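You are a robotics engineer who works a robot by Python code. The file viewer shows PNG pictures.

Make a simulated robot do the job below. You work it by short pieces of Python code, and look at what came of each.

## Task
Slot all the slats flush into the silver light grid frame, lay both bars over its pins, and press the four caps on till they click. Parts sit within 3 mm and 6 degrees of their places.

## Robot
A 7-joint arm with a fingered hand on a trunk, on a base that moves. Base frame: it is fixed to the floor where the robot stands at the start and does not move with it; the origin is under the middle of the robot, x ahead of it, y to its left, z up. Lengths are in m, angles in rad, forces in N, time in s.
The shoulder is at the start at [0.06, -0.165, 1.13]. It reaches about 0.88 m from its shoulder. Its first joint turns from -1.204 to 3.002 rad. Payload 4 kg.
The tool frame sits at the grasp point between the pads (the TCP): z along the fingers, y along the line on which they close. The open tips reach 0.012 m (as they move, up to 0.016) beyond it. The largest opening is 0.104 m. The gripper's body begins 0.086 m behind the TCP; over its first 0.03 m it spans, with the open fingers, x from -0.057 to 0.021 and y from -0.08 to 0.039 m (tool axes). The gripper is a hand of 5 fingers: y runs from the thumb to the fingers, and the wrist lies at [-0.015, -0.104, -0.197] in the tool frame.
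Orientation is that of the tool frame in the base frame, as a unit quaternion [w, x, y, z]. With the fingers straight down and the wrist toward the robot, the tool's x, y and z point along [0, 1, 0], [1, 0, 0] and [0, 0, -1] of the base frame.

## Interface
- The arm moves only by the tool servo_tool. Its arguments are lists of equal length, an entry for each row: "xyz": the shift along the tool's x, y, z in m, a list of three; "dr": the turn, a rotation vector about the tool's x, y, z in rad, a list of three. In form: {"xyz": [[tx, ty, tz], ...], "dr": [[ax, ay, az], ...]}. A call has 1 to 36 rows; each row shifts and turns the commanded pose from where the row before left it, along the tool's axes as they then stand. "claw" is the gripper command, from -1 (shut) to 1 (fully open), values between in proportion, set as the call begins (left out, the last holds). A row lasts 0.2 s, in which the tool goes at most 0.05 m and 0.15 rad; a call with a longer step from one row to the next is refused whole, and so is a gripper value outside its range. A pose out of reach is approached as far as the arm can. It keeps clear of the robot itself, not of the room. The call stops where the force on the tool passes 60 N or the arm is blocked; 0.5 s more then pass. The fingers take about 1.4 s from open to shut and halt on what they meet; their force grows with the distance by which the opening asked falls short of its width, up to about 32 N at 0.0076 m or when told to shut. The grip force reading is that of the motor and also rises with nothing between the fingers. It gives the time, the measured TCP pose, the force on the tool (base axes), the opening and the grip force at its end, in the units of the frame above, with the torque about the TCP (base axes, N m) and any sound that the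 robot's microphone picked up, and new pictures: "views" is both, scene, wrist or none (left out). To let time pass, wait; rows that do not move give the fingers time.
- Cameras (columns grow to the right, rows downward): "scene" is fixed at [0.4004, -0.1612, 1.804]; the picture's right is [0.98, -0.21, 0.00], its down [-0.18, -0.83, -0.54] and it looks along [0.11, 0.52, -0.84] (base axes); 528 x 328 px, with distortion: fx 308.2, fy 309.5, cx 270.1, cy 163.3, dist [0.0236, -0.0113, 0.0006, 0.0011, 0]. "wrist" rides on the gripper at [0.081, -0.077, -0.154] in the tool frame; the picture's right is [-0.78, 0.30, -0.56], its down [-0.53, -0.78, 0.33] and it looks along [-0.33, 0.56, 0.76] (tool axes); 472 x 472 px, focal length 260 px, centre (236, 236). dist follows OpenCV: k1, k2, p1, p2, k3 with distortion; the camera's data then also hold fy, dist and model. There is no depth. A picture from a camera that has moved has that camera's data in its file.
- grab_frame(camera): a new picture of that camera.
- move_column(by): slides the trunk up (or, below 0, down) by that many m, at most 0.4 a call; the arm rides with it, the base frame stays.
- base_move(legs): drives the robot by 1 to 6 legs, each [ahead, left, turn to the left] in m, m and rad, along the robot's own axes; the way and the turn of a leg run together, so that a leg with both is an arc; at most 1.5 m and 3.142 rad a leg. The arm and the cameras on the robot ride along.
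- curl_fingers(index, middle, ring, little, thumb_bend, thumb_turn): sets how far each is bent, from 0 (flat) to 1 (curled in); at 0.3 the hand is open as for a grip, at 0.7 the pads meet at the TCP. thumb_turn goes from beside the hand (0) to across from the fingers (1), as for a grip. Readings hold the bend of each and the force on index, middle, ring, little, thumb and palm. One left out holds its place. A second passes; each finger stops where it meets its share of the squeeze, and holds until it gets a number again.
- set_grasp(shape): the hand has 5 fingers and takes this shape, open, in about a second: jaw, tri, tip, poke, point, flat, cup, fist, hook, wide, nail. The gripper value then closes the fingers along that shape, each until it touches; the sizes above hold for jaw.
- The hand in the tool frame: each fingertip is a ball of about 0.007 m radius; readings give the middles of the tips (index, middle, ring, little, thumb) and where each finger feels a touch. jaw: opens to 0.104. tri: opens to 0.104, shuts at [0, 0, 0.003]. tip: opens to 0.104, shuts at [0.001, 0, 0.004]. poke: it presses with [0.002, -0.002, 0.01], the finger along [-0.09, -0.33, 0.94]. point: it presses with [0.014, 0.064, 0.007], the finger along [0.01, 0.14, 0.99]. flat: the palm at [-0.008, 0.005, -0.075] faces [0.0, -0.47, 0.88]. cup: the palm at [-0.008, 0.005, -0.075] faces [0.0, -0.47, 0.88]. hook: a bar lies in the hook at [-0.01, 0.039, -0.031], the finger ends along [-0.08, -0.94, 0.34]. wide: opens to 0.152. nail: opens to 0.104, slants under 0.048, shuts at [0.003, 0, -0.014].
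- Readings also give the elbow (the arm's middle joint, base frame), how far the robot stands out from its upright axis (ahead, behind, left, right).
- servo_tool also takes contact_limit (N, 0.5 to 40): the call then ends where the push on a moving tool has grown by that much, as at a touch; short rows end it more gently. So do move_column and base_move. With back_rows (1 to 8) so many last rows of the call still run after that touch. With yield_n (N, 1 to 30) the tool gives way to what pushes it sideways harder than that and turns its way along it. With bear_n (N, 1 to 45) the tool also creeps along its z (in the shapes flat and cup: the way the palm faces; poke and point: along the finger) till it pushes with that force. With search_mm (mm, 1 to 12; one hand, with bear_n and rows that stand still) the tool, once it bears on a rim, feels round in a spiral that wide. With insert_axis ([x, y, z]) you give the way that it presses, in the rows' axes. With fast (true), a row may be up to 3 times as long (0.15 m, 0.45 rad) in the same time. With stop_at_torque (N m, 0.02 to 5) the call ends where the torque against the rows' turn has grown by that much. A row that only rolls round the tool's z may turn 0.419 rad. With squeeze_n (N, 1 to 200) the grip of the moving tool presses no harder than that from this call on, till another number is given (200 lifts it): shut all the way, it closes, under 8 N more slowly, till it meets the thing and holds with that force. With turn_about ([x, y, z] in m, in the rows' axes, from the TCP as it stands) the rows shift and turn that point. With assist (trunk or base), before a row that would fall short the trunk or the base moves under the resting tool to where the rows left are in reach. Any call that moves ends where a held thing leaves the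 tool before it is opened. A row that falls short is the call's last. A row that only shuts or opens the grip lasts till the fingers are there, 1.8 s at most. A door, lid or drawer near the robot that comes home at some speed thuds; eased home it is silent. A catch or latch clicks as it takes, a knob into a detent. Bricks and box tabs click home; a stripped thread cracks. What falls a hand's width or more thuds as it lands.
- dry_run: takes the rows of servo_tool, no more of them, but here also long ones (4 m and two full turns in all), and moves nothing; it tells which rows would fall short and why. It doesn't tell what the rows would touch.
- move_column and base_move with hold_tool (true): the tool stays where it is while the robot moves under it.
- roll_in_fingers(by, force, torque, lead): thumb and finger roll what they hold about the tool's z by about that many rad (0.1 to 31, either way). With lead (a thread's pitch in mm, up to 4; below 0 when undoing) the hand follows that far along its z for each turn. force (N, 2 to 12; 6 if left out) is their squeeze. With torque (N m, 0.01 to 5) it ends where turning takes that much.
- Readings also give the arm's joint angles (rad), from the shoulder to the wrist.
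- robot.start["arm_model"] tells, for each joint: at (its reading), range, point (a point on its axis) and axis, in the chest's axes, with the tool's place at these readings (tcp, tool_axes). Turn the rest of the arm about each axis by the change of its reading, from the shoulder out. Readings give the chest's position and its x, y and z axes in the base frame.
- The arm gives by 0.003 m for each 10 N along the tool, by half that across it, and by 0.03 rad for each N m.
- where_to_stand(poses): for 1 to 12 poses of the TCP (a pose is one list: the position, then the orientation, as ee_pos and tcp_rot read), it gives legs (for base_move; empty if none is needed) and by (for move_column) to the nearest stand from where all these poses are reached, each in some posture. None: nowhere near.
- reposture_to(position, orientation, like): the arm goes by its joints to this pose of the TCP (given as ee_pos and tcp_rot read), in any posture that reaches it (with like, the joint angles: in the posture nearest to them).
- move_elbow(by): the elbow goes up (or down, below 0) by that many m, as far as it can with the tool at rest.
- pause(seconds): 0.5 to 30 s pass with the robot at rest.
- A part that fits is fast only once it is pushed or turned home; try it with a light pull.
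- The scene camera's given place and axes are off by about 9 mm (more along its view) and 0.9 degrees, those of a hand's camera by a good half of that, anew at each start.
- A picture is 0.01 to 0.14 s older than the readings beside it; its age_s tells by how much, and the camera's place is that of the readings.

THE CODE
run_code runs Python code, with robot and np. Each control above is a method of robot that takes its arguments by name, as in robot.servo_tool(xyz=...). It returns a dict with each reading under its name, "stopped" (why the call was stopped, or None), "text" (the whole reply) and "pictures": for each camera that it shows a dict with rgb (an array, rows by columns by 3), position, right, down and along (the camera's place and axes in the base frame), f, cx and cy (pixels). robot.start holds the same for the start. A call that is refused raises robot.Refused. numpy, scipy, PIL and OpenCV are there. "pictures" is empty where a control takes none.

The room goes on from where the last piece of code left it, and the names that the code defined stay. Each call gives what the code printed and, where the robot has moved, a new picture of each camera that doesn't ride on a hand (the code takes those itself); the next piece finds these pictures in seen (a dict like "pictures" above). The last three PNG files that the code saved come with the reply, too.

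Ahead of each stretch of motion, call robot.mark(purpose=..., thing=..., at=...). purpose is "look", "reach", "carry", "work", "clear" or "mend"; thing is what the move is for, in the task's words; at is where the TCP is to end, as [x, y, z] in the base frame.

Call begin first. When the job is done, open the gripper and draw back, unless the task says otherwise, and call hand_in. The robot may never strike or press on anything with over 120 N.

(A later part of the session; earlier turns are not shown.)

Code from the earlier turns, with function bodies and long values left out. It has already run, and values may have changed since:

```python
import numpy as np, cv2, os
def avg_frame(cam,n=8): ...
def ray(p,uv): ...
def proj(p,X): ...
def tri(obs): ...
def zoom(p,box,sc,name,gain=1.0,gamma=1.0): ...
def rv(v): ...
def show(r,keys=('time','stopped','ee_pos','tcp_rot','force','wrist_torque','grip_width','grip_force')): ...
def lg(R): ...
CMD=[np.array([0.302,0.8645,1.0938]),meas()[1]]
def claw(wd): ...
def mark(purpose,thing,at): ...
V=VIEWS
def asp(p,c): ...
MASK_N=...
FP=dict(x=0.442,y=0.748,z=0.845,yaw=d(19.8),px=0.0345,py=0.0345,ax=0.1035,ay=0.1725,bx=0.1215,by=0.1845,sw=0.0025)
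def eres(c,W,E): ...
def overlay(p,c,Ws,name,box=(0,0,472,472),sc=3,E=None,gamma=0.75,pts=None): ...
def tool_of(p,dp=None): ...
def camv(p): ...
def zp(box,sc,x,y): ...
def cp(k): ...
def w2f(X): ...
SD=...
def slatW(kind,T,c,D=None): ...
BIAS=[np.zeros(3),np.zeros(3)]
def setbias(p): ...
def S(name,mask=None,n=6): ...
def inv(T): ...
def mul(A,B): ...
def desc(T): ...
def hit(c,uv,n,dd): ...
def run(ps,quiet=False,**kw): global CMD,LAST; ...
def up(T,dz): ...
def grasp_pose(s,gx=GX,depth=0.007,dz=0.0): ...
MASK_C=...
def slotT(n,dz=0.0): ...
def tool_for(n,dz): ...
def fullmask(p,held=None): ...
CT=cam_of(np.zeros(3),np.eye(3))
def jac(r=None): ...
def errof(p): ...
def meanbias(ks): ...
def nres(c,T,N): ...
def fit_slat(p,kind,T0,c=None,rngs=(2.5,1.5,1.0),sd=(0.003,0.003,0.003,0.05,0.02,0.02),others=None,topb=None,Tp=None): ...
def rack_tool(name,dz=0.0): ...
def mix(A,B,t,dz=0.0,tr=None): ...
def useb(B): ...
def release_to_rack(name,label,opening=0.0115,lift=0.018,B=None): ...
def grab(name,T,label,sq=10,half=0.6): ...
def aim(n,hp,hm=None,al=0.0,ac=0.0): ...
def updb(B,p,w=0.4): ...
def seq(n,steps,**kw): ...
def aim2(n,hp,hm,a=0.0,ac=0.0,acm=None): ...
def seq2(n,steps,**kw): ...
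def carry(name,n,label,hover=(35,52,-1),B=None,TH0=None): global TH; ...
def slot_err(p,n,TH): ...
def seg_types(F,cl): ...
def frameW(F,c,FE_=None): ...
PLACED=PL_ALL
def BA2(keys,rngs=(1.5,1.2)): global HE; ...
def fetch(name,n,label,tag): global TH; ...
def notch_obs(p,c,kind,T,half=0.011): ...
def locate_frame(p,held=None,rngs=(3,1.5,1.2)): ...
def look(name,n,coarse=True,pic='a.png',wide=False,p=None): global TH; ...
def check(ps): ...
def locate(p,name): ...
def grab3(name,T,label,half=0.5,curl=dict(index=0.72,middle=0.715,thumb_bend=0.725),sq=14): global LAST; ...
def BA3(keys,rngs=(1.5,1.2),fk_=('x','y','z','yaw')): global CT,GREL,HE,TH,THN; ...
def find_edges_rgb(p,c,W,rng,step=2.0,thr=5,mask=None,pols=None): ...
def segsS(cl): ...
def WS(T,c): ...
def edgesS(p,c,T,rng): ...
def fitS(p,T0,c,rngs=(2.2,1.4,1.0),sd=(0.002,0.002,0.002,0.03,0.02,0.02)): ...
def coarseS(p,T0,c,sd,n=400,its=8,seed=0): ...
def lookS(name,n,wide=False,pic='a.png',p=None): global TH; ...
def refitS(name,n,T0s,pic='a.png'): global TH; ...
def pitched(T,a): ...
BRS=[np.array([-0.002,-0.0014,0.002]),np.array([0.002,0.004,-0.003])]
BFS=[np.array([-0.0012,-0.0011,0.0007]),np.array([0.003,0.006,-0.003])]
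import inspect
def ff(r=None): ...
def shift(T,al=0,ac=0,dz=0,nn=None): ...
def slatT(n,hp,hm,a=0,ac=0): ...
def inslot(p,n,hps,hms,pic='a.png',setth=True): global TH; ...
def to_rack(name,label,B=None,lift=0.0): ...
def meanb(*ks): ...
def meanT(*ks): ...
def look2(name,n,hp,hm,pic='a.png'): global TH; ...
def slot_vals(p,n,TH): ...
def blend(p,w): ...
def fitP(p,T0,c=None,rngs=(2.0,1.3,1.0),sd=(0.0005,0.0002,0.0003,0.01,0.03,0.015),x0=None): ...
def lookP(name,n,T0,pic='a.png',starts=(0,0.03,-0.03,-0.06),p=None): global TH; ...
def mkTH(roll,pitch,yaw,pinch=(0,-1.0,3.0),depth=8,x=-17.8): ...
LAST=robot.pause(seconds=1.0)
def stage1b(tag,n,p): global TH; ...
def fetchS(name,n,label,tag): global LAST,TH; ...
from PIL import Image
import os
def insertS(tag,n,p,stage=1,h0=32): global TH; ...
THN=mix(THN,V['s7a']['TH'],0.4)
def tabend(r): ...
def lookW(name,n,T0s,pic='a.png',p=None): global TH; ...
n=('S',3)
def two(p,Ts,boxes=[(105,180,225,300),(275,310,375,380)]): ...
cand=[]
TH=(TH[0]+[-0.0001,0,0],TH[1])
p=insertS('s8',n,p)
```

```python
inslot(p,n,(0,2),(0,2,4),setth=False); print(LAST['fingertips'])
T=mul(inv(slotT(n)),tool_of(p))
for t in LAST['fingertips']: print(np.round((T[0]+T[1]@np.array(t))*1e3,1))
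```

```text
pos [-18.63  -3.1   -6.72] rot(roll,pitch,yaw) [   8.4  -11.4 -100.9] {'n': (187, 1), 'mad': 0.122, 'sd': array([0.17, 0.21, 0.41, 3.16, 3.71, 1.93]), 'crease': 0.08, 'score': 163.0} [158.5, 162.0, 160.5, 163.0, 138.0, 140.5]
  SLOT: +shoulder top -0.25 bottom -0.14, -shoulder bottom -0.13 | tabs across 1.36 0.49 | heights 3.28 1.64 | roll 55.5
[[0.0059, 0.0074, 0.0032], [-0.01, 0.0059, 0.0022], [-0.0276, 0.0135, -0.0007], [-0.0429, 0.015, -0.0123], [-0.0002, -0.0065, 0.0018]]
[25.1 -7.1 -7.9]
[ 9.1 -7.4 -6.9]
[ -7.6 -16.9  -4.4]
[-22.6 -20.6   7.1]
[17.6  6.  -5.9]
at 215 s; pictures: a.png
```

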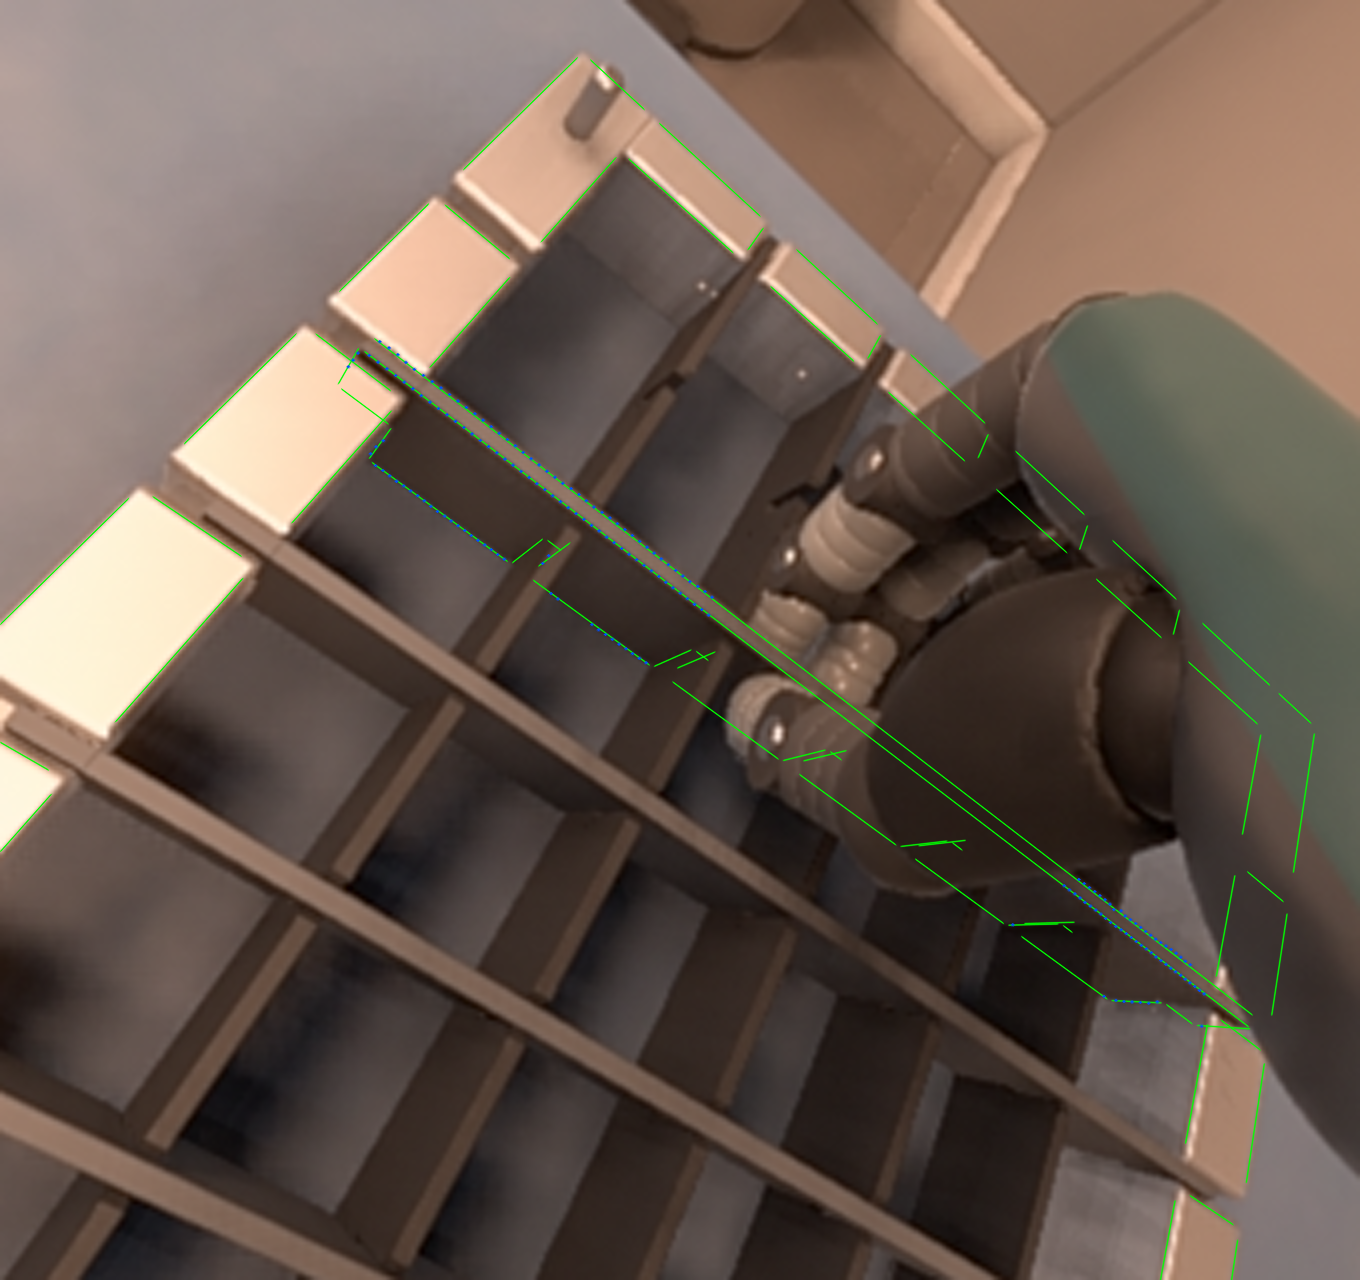

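```python
def release(label,opening=0.010,lift=0.018):
    c0=(CMD[0].copy(),CMD[1].copy()); mark('clear',label,c0[0]+BIAS[0]+[0,0,lift])
    run([c0],claw=claw(opening),quiet=True); run([up(c0,lift*0.4),up(c0,lift)])
release('eighth short slat')
p=S('s8f',MASK_N); print(locate_frame(p,('S',mul(inv(tool_of(p)),slotT(n))))['dp']); inslot(p,n,(0,2),(0,2),setth=False)
```

```text
t 216.8 stop - | ee [0.383  0.8324 0.8669] err [-0.7 -0.5  0.6] [-0.  2.  2.] F [-0.7, 0.9, 0.0] T [0.04, -0.01, 0.0] w 0.0097 gf 0.0 ff [0.1, 0.1, 0.0, 0.1, 0.1, 0.0] 
[-0.5  1.5 -0.1  1.6  3.1 -1.4]
pos [-18.46  -2.37  12.93] rot(roll,pitch,yaw) [ -54.1   -8.5 -107.1] {'n': (187, 0), 'mad': 0.181, 'sd': array([0.22, 0.22, 0.5 , 2.97, 4.75, 1.99]), 'crease': 0.17, 'score': 150.0} [149.0, 149.0, 148.0, 150.0]
  SLOT: +shoulder top -0.23 bottom -0.20, -shoulder bottom -0.20 | tabs across 0.16 0.19 | heights 0.39 -0.02 | roll -1.4
at 217 s; pictures: scene, a.png
```

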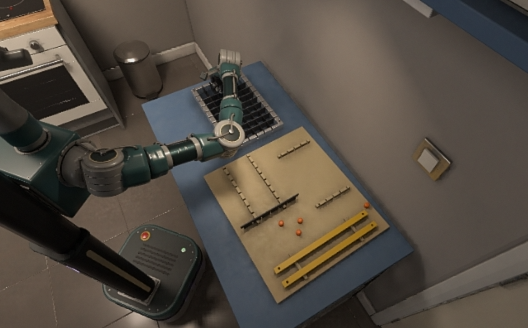

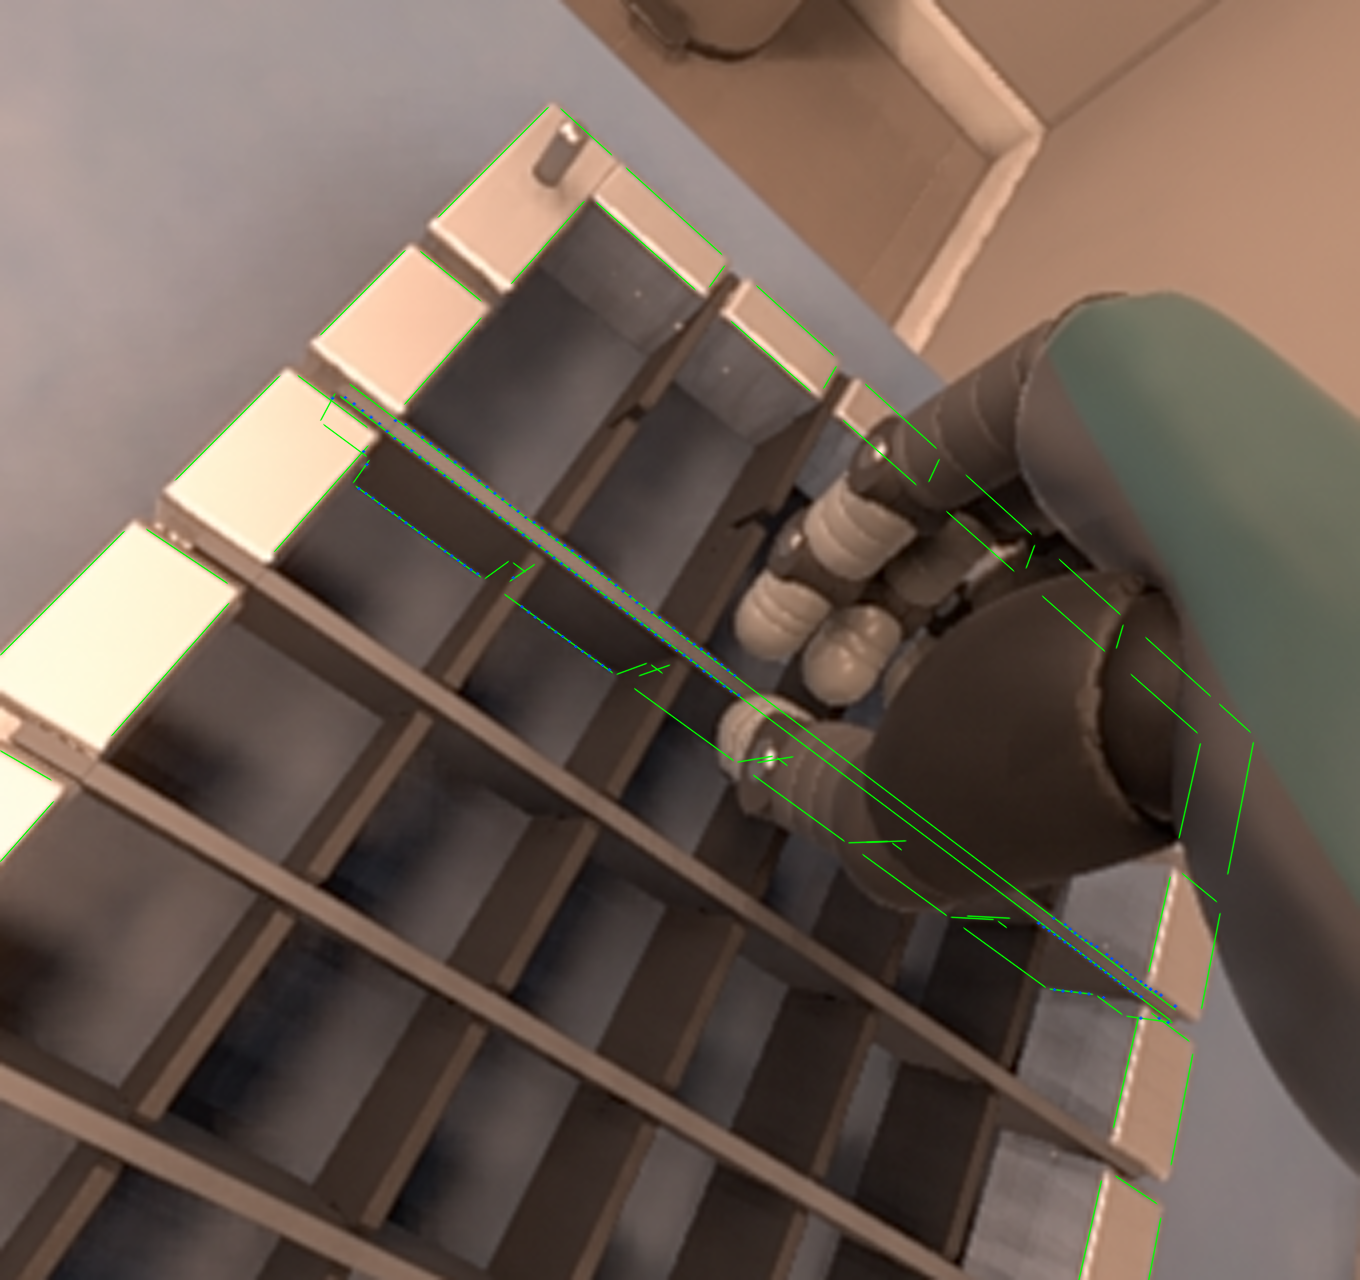

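```python
PLACED[n]=slotT(n)
THN=mix(THN,V['s8a']['TH'],0.3); print(desc(THN))
n=('S',4); p,T,E=to_rack('S9','last short slat')
overlay(p,CT,[slatW('S',T,CT)],'a.png',E=E,box=(0,0,472,472),sc=2)
```

```text
pos [-17.79  -2.24  -4.87] rot(roll,pitch,yaw) [   4.6    4.8 -105.1]
t 220.9 stop - | ee [0.4705 0.2521 0.8741] err [ 0.1 -0.6  1.1] [-2. -0.  5.] F [1.2, -0.5, 0.2] T [0.02, -0.02, 0.01] w 0.0084 gf 0.0 ff [0.0, 0.0, 0.0, 0.1, 0.0, 0.0] 
S9 pos [-15.78  -0.99  14.24] rot(roll,pitch,yaw) [ 32.   -4.2 -62.9] inliers 117 dp [-0.5 -0.4  1.1  4.   0.2  1. ] bias [-0.6 -1.1  2.1  1.7 -1.   3.9]
at 221 s; pictures: scene, a.png
```

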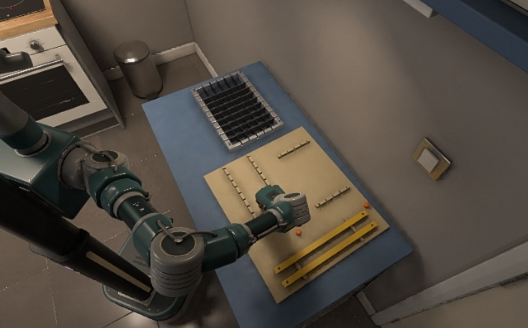

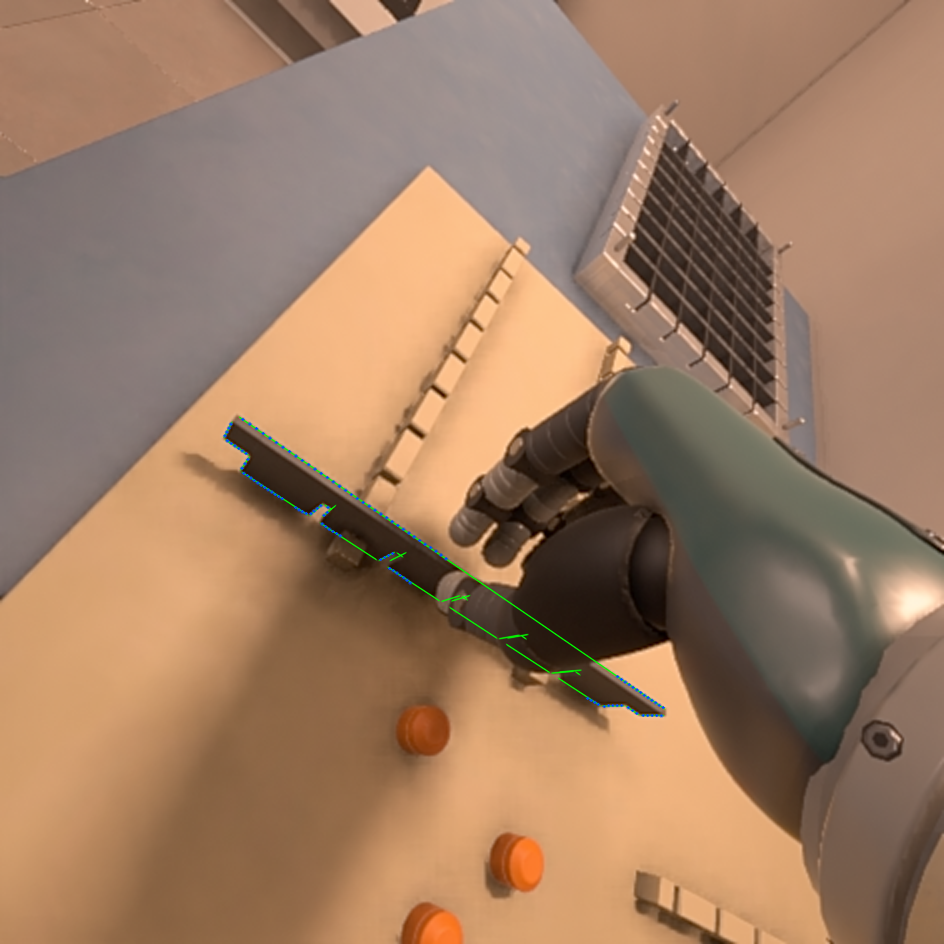

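```python
dv=0.4*(errof(p)[:3]-BRS[0]); T=(T[0]+CMD[1].T@dv,T[1]); print(desc(T))
if grab3('S9',T,'last short slat'):
    if LAST['finger forces'][4]<8.5:
        LAST=robot.curl_fingers(thumb_bend=0.725); show(LAST,('time','force','finger forces','fingertips'))
    carry('S9',n,'last short slat',hover=(36,53,-0.2),B=BFS)
    p=lookW('s9a',n,[THN,mkTH(110,10,-50,x=-18.5)])
```

```text
pos [-16.63  -1.24  13.57] rot(roll,pitch,yaw) [ 32.   -4.2 -62.9]
t 222.3 stop - | ee [0.4695 0.2516 0.8571] err [ 0.5 -1.   2.1] [-1. -2. -4.] F [-0.2, 0.4, -0.6] T [0.01, 0.01, 0.03] w 0.0084 gf 0.1 ff [0.0, 0.0, 0.1, 0.0, 0.1, 0.0] 
time 223.4 | force [0.2, -0.2, -0.4] | finger forces [5.6, 5.1, 0.0, 0.0, 10.8, 0.0] | fingertips [[0.0059, 0.0068, 0.0026], [-0.0097, 0.006, 0.0031], [-0.0287, 0.0129, -0.001], [-0.0429, 0.015, -0.0115], [0.0018, -0.0066, 0.0025]]
t 228.5 stop - | ee [0.3727 0.8644 0.8934] err [0.4 0.  0.8] [ 1.  3. -6.] F [-0.3, 0.0, -0.7] T [0.01, 0.01, 0.0] w 0.0001 gf 11.3 ff [6.7, 4.7, 0.0, 0.1, 11.3, 0.1] 
    pos [-17.63  -1.87  -3.59] rot(roll,pitch,yaw) [   8.4  -57.  -106.6] 249.5 5
    pos [-17.65  -1.8   -3.46] rot(roll,pitch,yaw) [   9.1  -56.1 -107.1] 245.0 5
s9a pos [-17.64  -1.83  -3.53] rot(roll,pitch,yaw) [   8.8  -56.6 -106.9] 2 pinch y tips 0.3 fit -0.0 frame 0.133 [-0.8  1.2 -0.8  1.5  1.2 -0.9]
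bias mm [-0.6371  0.115  -0.7803] mrad [ 3.3744  4.8379 -7.7705]
  SLOT: +shoulder top -0.10 bottom -0.40, -shoulder bottom -0.35 | tabs across -0.66 0.76 | heights 40.75 44.99 | roll 6.1
at 229 s; pictures: scene, a.png
```

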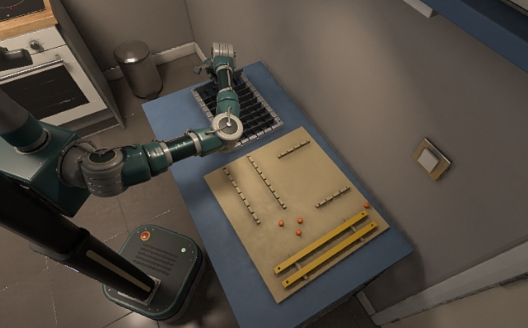

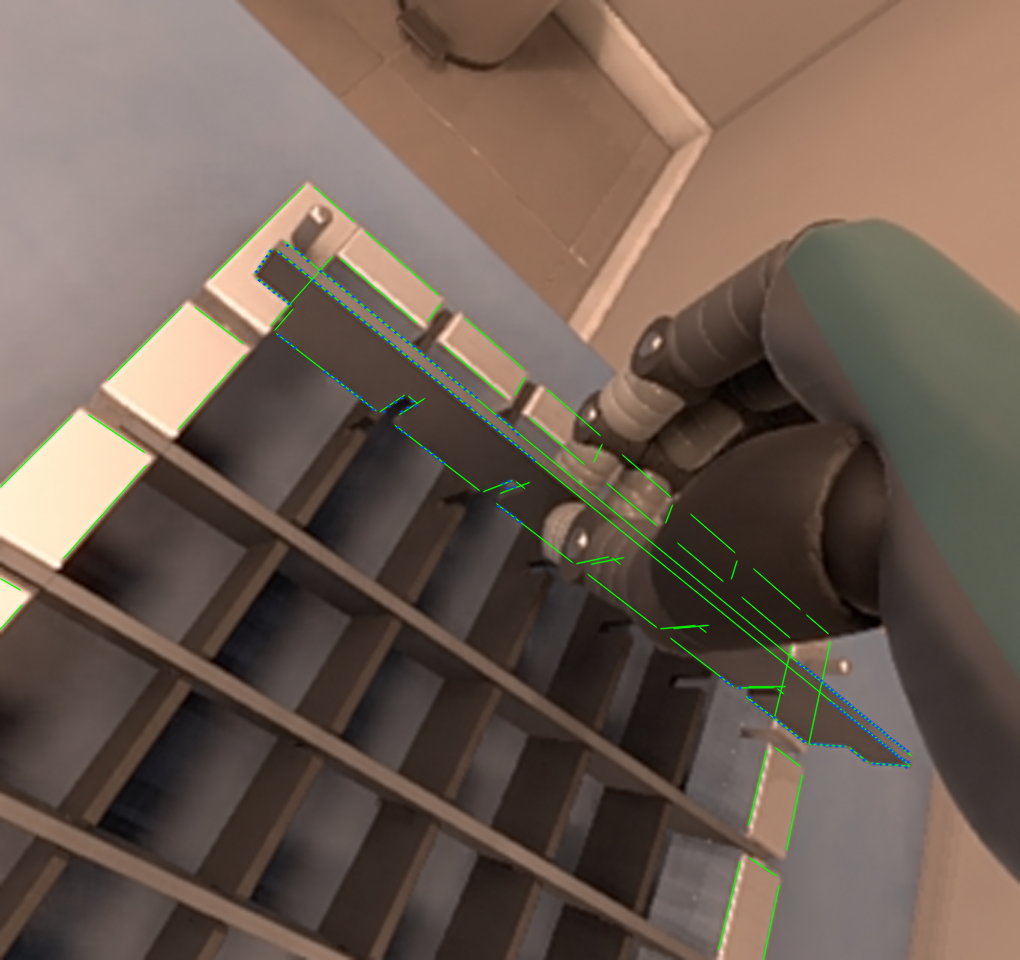

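```python
p=insertS('s9',n,p)
```

```text
t 229.7 stop - | ee [0.3705 0.8636 0.876 ] err [-1.6 -0.4  1.5] [-2.  4. -2.] F [-0.1, 0.7, 0.3] T [-0.01, 0.02, 0.02] w 0.0001 gf 11.5 ff [6.7, 4.8, 0.1, 0.0, 11.4, 0.1] 
[0.  0.7 0.3]
s9c pos [-17.68  -1.87  -3.5 ] rot(roll,pitch,yaw) [   7.2  -58.4 -106.8] {'x': array([-0. ,  0. ,  0. , -1.5, -1.9,  0.1]), 'mad': 0.117, 'score': 209.5} [209.5, 209.5, 209.5, 68.0] frame 0.15 [-0.4  0.5 -0.7  1.1  1.1 -1.9]
bias mm [-1.1084 -0.6559 -0.1141] mrad [ 0.0014  6.5273 -4.4031]
  SLOT: +shoulder top -0.04 bottom -1.25, -shoulder bottom -0.59 | tabs across 0.86 0.49 | heights 17.98 35.10 | roll 0.6
t 231.0 stop - | ee [0.3719 0.8632 0.8622] err [ 0.3 -1.1  0.7] [-1.  3. -1.] F [0.5, 0.3, 0.2] T [0.01, 0.04, -0.04] w 0.0001 gf 11.5 ff [7.0, 4.9, 0.1, 0.0, 11.2, 0.0] 
[0.5 0.1 0.2]
s9d pos [-17.82  -1.98  -3.37] rot(roll,pitch,yaw) [   3.4  -69.2 -114.5] {'x': array([ -0.1,  -0. ,   0.1,  -4.9, -12.9,  -7.4]), 'mad': 0.175, 'score': 183.5} [182.0, 42.0, 183.5, 86.5] frame 0.134 [-0.9  1.   0.2  1.5  1.  -1.9]
bias mm [-1.2695 -0.733   0.1449] mrad [ 0.6533  3.3634 -2.6048]
  SLOT: +shoulder top 0.76 bottom -0.19, -shoulder bottom 0.22 | tabs across -0.29 0.90 | heights 6.89 20.34 | roll -3.6
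t 232.0 stop - | ee [0.373  0.8648 0.8502] err [-0.  -0.1  1.5] [-2. -1. -2.] F [0.4, -1.1, 2.0] T [0.01, 0.04, 0.01] w 0.0001 gf 12.4 ff [7.7, 5.1, 0.2, 0.0, 12.3, 0.0] 
[-0.1 -1.1  2. ] [[0.0084, 0.0033, 0.0023], [-0.0112, 0.0019, 0.0021], None, None, [-0.0004, -0.0011, 0.0029]]
s9e pos [-17.26  -2.    -3.44] rot(roll,pitch,yaw) [   9.3  -59.8 -111.5] {'x': array([ 0.4,  0.1, -0.1,  0.6, -3.2, -4.6]), 'mad': 0.211, 'score': 168.5} [167.5, 120.0, 168.5, 103.0] frame 0.168 [-1.1  0.9 -0.4  0.5  1.3 -2.8]
bias mm [-1.6462  0.4237  0.7703] mrad [-1.5016  1.3715 -5.3923]
  SLOT: +shoulder top 0.38 bottom 0.28, -shoulder bottom 0.29 | tabs across -1.02 -0.52 | heights -0.43 0.91 | roll 6.8
at 232 s; pictures: scene, a.png
```

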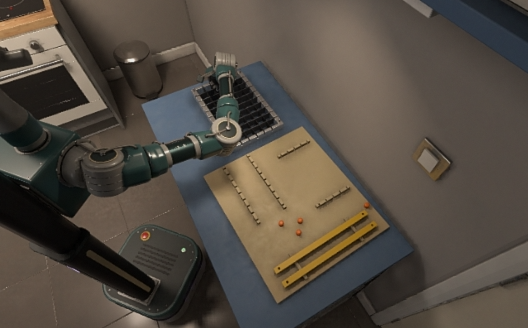

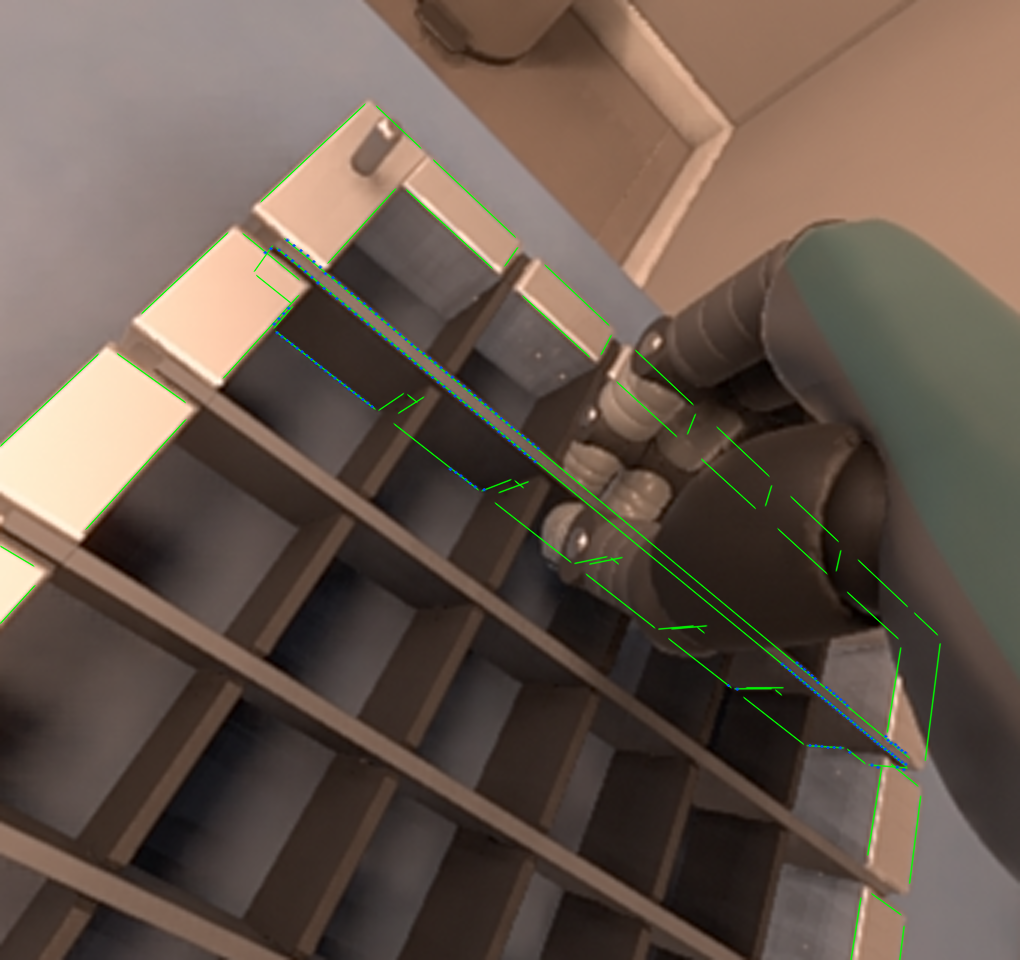

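```python
PLACED[n]=slotT(n)
print(list(V.keys()))
im=Image.new('RGB',(472*3,472*2))
for j,k in enumerate(['w0','w1','w4','w5','g5l','hS9']): im.paste(Image.fromarray(np.clip(V[k]['rgb'],0,255).astype(np.uint8)),(472*(j%3),472*(j//3)))
im.save('a.png')
SC=avg_frame('scene',12); zoom(SC,(255,190,400,305),8,'b.png')
```

```text
['w0', 'w1', 'w2', 'w3', 'w4', 'w5', 'g1a', 'g5h', 'g5c', 'g5l', 'p5a', 'b5a', 'p5b', 'p5c', 'tmp', 'p5d', 'p5e', 'p5f', 'p5g', 'p5h', 'p5i', 'hL4', 'p4a', 'p4b', 'p4c', 'p4d', 'p4e', 'p4f', 'p4g', 'hL3', 'g3c', 'p3a', 'p3b', 'p3c', 'p3d', 'hL2', 'p2a', 'p2b', 'p2c', 'p2d', 'hL1', 'p1a', 'p1b', 'p1c', 'hS1', 's1a', 's1b', 's1c', 's1d', 's1e', 's1f', 's1g', 's1h', 'hS2', 's2a', 's2b', 's2c', 's2d', 's2e', 's2f', 's2g', 's2h', 's2i', 'hS3', 's3a', 's3b', 's3c', 's3d', 's3e', 'hS4', 's4a', 's4c', 's4d', 's4e', 'hS5', 's5a', 's5z', 's5y', 's5b', 's5b2', 's5c', 's5d', 's5e', 'hS6', 's6a', 's6c', 's6d', 's6e', 'hS7', 's7a', 's7c', 's7d', 's7e', 'hS8', 's8a', 's8c', 's8d', 's8e', 's8f', 'hS9', 's9a', 's9c', 's9d', 's9e']
at 232 s; pictures: a.png, b.png
```

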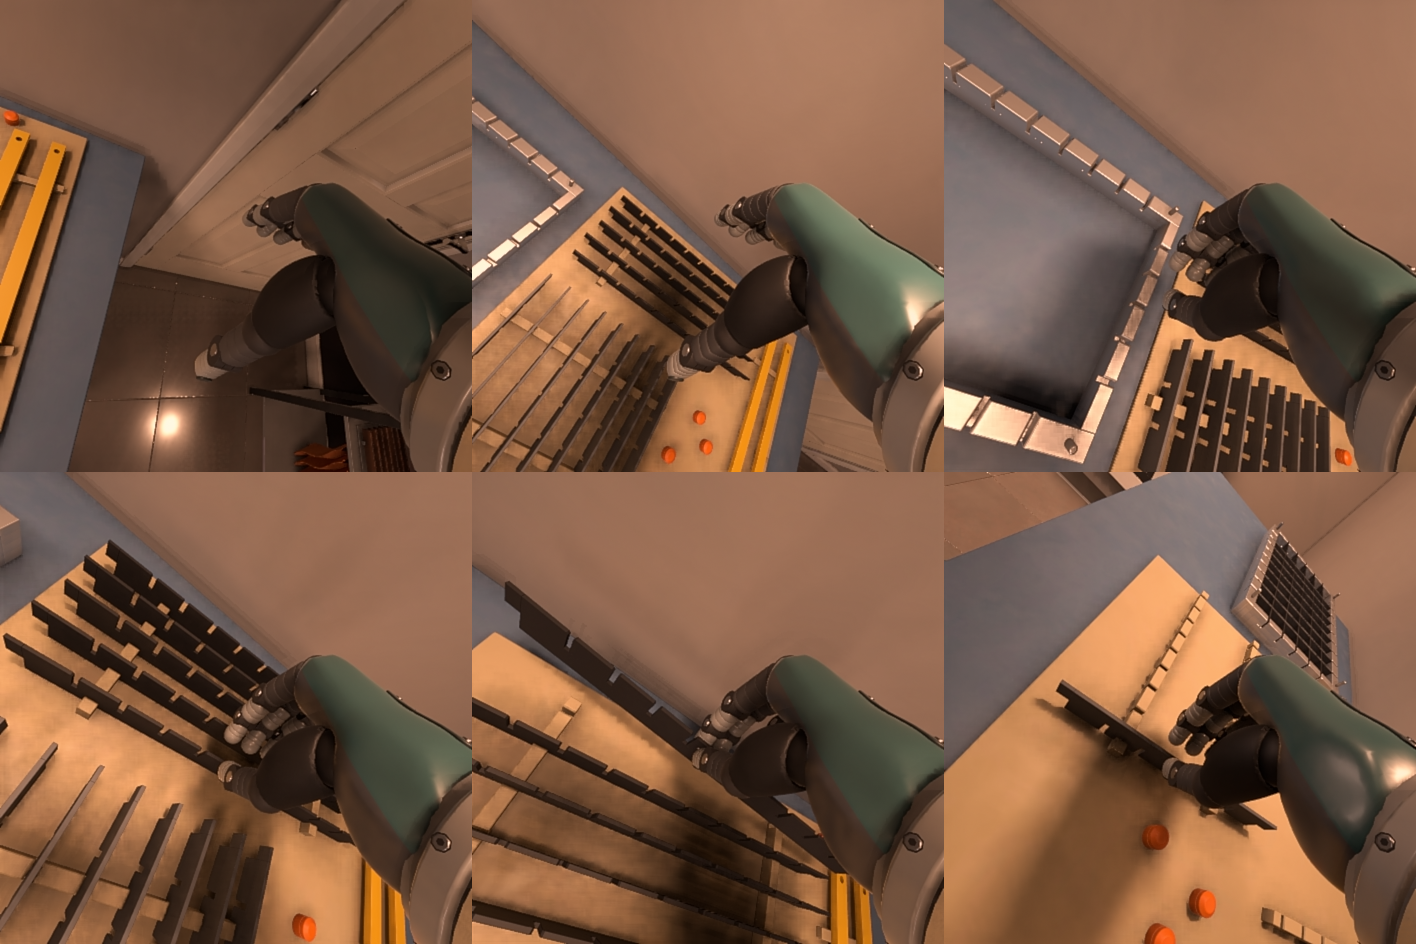

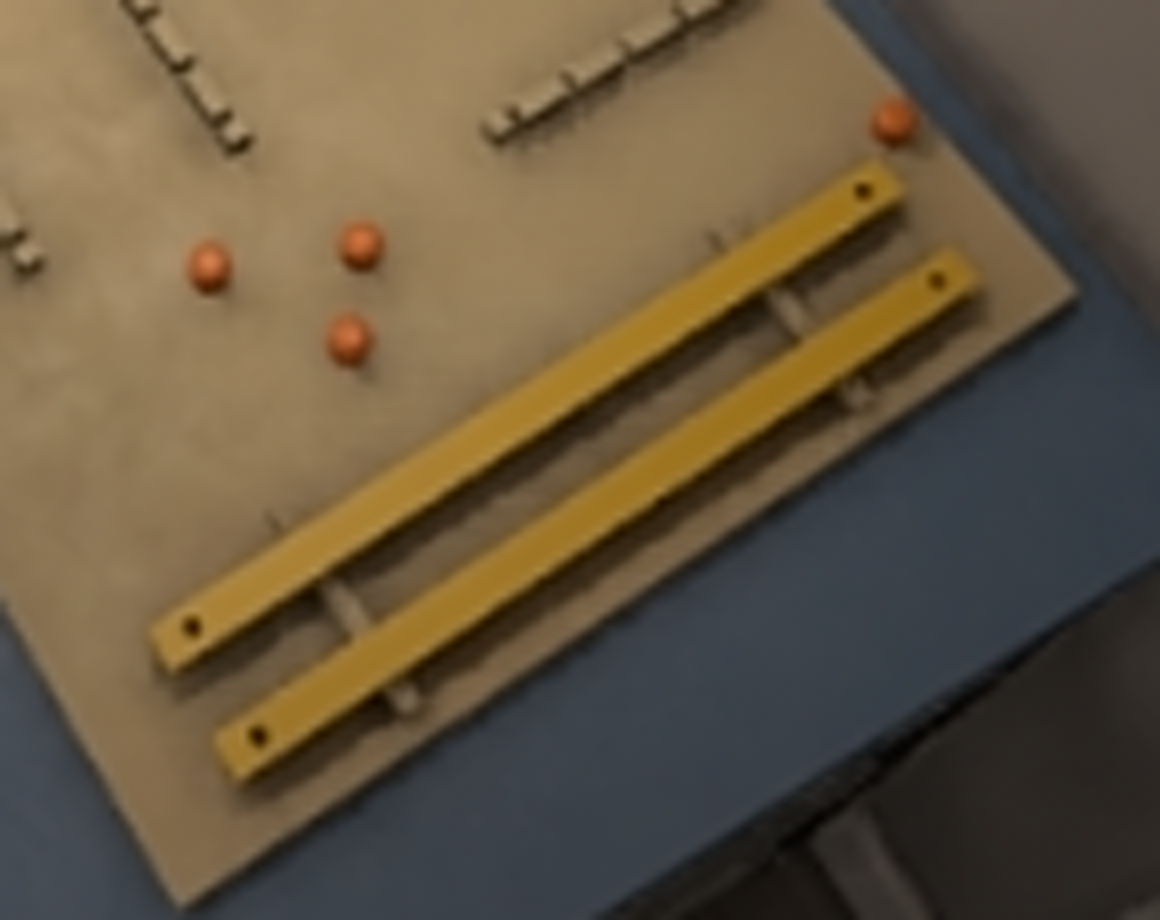

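```python
zoom(V['w0'],(0,95,110,225),9,'a.png',gamma=0.7)
zoom(V['w0'],(0,280,90,400),9,'b.png',gamma=0.7)
zoom(V['g5l'],(330,380,430,472),10,'c.png',gamma=0.7)
for k in['w0','w1','w5','g5l','hS9']: print(k,w2f(camv(V[k])[0]) if 'dp' in V[k] else None)
```

```text
w0 [-0.1266 -0.7422  0.3981]
w1 [-0.0883 -0.273   0.3976]
w5 [-0.0421 -0.3169  0.1892]
g5l [ 0.0719 -0.3098  0.1993]
hS9 [-0.208  -0.5661  0.176 ]
at 232 s; pictures: a.png, b.png, c.png
```

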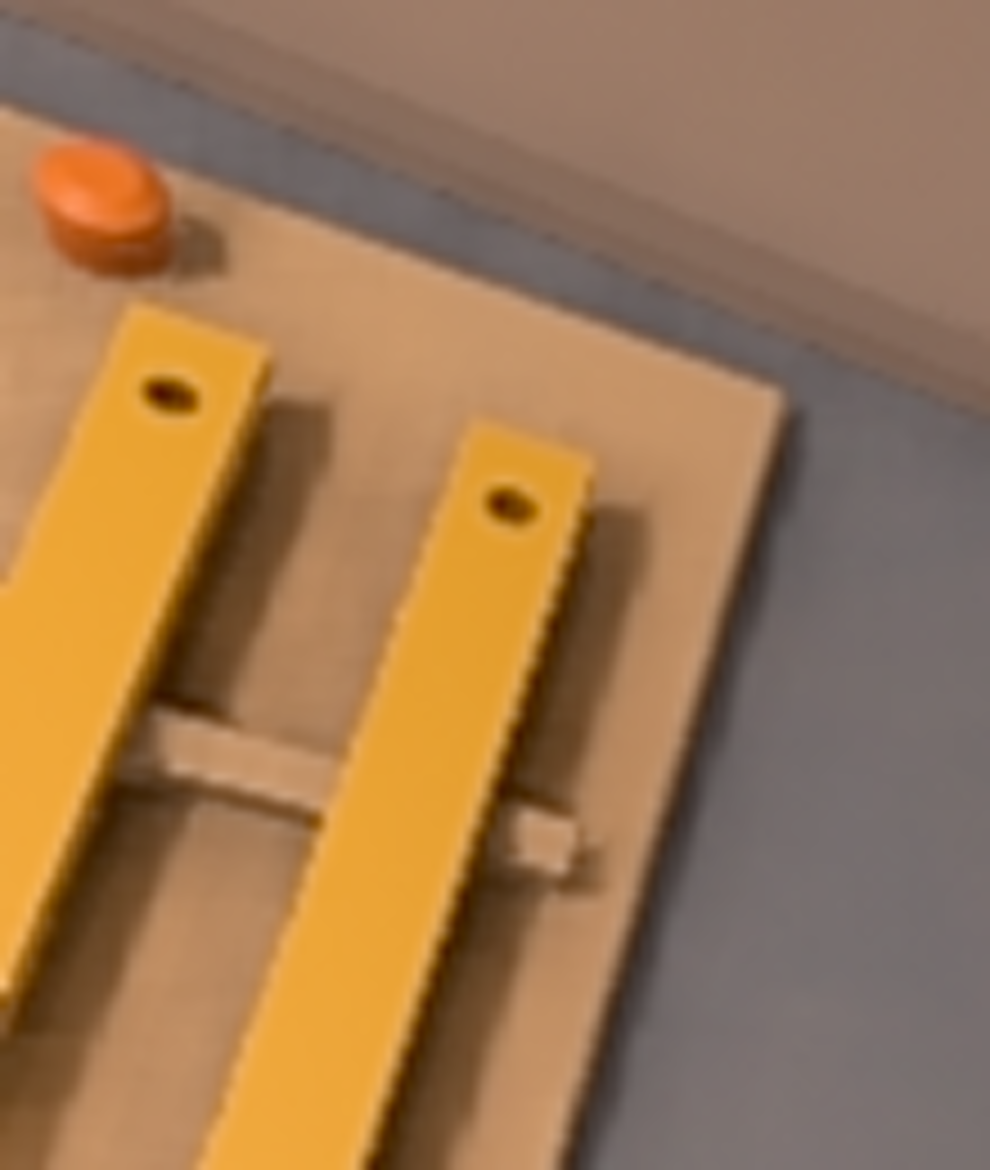

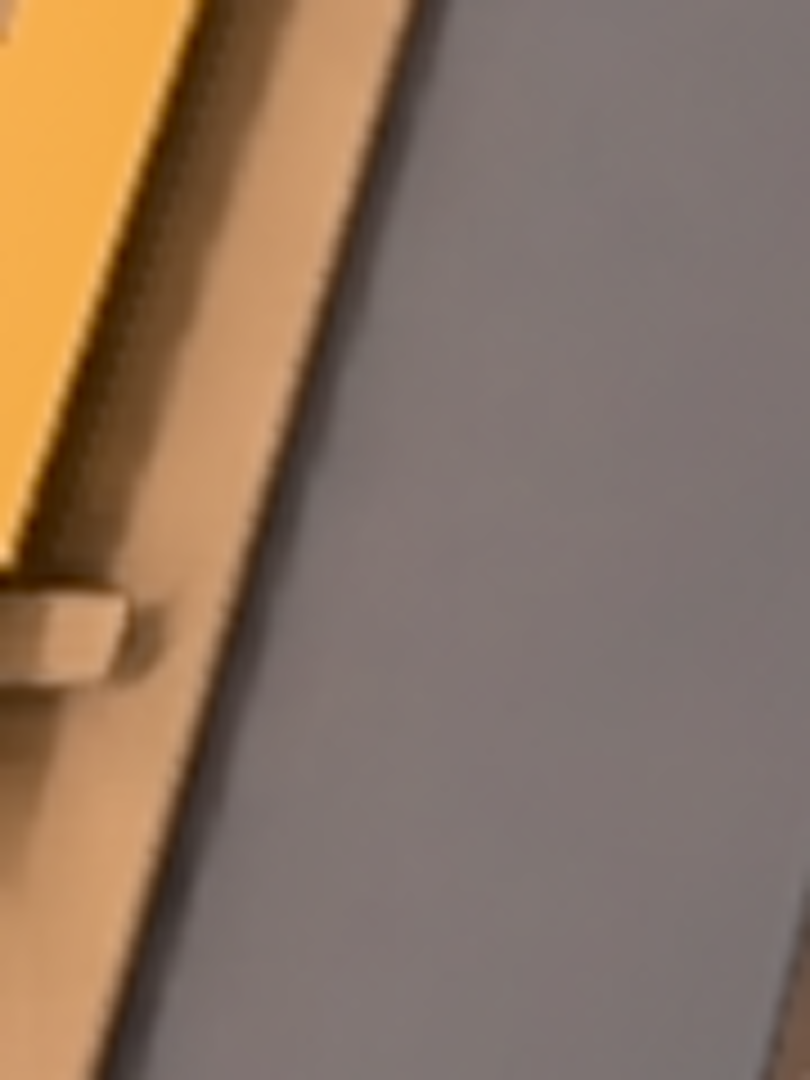

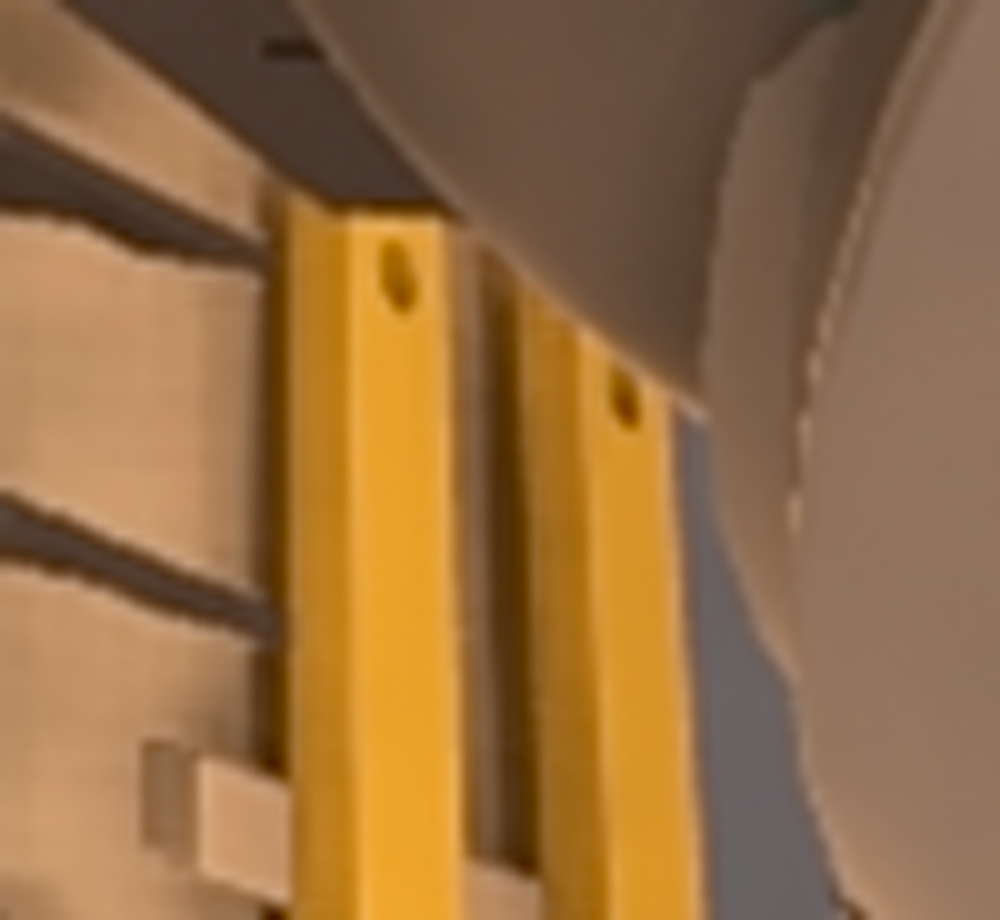

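```python
np.set_printoptions(suppress=True,precision=4,linewidth=160)
A=lambda x,y:zp((0,95,110,225),9,x,y); C_=lambda x,y:zp((330,380,430,472),10,x,y); B_=lambda x,y:zp((255,190,400,305),8,x,y)
for nm,o in dict(h1=[(cp('w0'),A(170,395)),(cp('g5l'),C_(398,277))],h2=[(cp('w0'),A(511,506)),(cp('g5l'),C_(624,398))]).items():
    X,e=tri(o); print(nm,X,w2f(X)*1e3,e)
for nm,o in dict(h1=[(cp('w0'),A(170,395)),(cp('g5l'),C_(398,277)),(SC,B_(863,190))],h2=[(cp('w0'),A(511,506)),(cp('g5l'),C_(624,398)),(SC,B_(937,280))]).items():
    X,e=tri(o); print(nm,X,w2f(X)*1e3,e)
# calibrate the scene camera on the frame
zoom(SC,(180,60,300,160),9,'a.png')
zoom(V['hS9'],(190,340,290,472),8,'b.png')
zoom(V['w1'],(170,320,340,472),6,'c.png')
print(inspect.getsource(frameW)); print(FP); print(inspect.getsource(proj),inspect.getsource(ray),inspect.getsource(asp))
```

```text
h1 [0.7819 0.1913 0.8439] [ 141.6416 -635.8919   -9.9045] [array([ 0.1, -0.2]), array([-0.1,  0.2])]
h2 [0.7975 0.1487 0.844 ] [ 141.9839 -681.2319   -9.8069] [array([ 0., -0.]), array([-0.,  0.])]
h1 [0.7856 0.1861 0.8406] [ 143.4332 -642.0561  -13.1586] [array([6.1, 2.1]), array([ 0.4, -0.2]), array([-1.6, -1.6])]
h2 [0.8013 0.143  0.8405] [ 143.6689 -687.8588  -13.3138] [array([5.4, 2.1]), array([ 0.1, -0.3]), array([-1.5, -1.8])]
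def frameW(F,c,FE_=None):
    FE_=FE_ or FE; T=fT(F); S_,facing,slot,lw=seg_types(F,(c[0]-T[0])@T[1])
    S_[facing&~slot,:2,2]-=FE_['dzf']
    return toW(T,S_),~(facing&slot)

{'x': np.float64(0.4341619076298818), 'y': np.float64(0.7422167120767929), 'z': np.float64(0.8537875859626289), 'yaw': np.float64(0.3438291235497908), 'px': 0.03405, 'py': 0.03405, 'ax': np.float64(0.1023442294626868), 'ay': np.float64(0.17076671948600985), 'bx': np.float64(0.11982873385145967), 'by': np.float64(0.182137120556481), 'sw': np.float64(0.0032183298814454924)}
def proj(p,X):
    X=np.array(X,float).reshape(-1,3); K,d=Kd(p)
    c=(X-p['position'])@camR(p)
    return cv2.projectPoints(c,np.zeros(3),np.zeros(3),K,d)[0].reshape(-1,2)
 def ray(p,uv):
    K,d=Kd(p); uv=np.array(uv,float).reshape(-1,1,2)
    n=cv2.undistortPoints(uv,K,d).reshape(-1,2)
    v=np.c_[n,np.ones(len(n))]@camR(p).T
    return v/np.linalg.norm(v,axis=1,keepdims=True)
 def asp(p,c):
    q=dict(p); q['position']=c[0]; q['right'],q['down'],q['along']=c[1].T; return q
at 232 s; pictures: a.png, b.png, c.png
```

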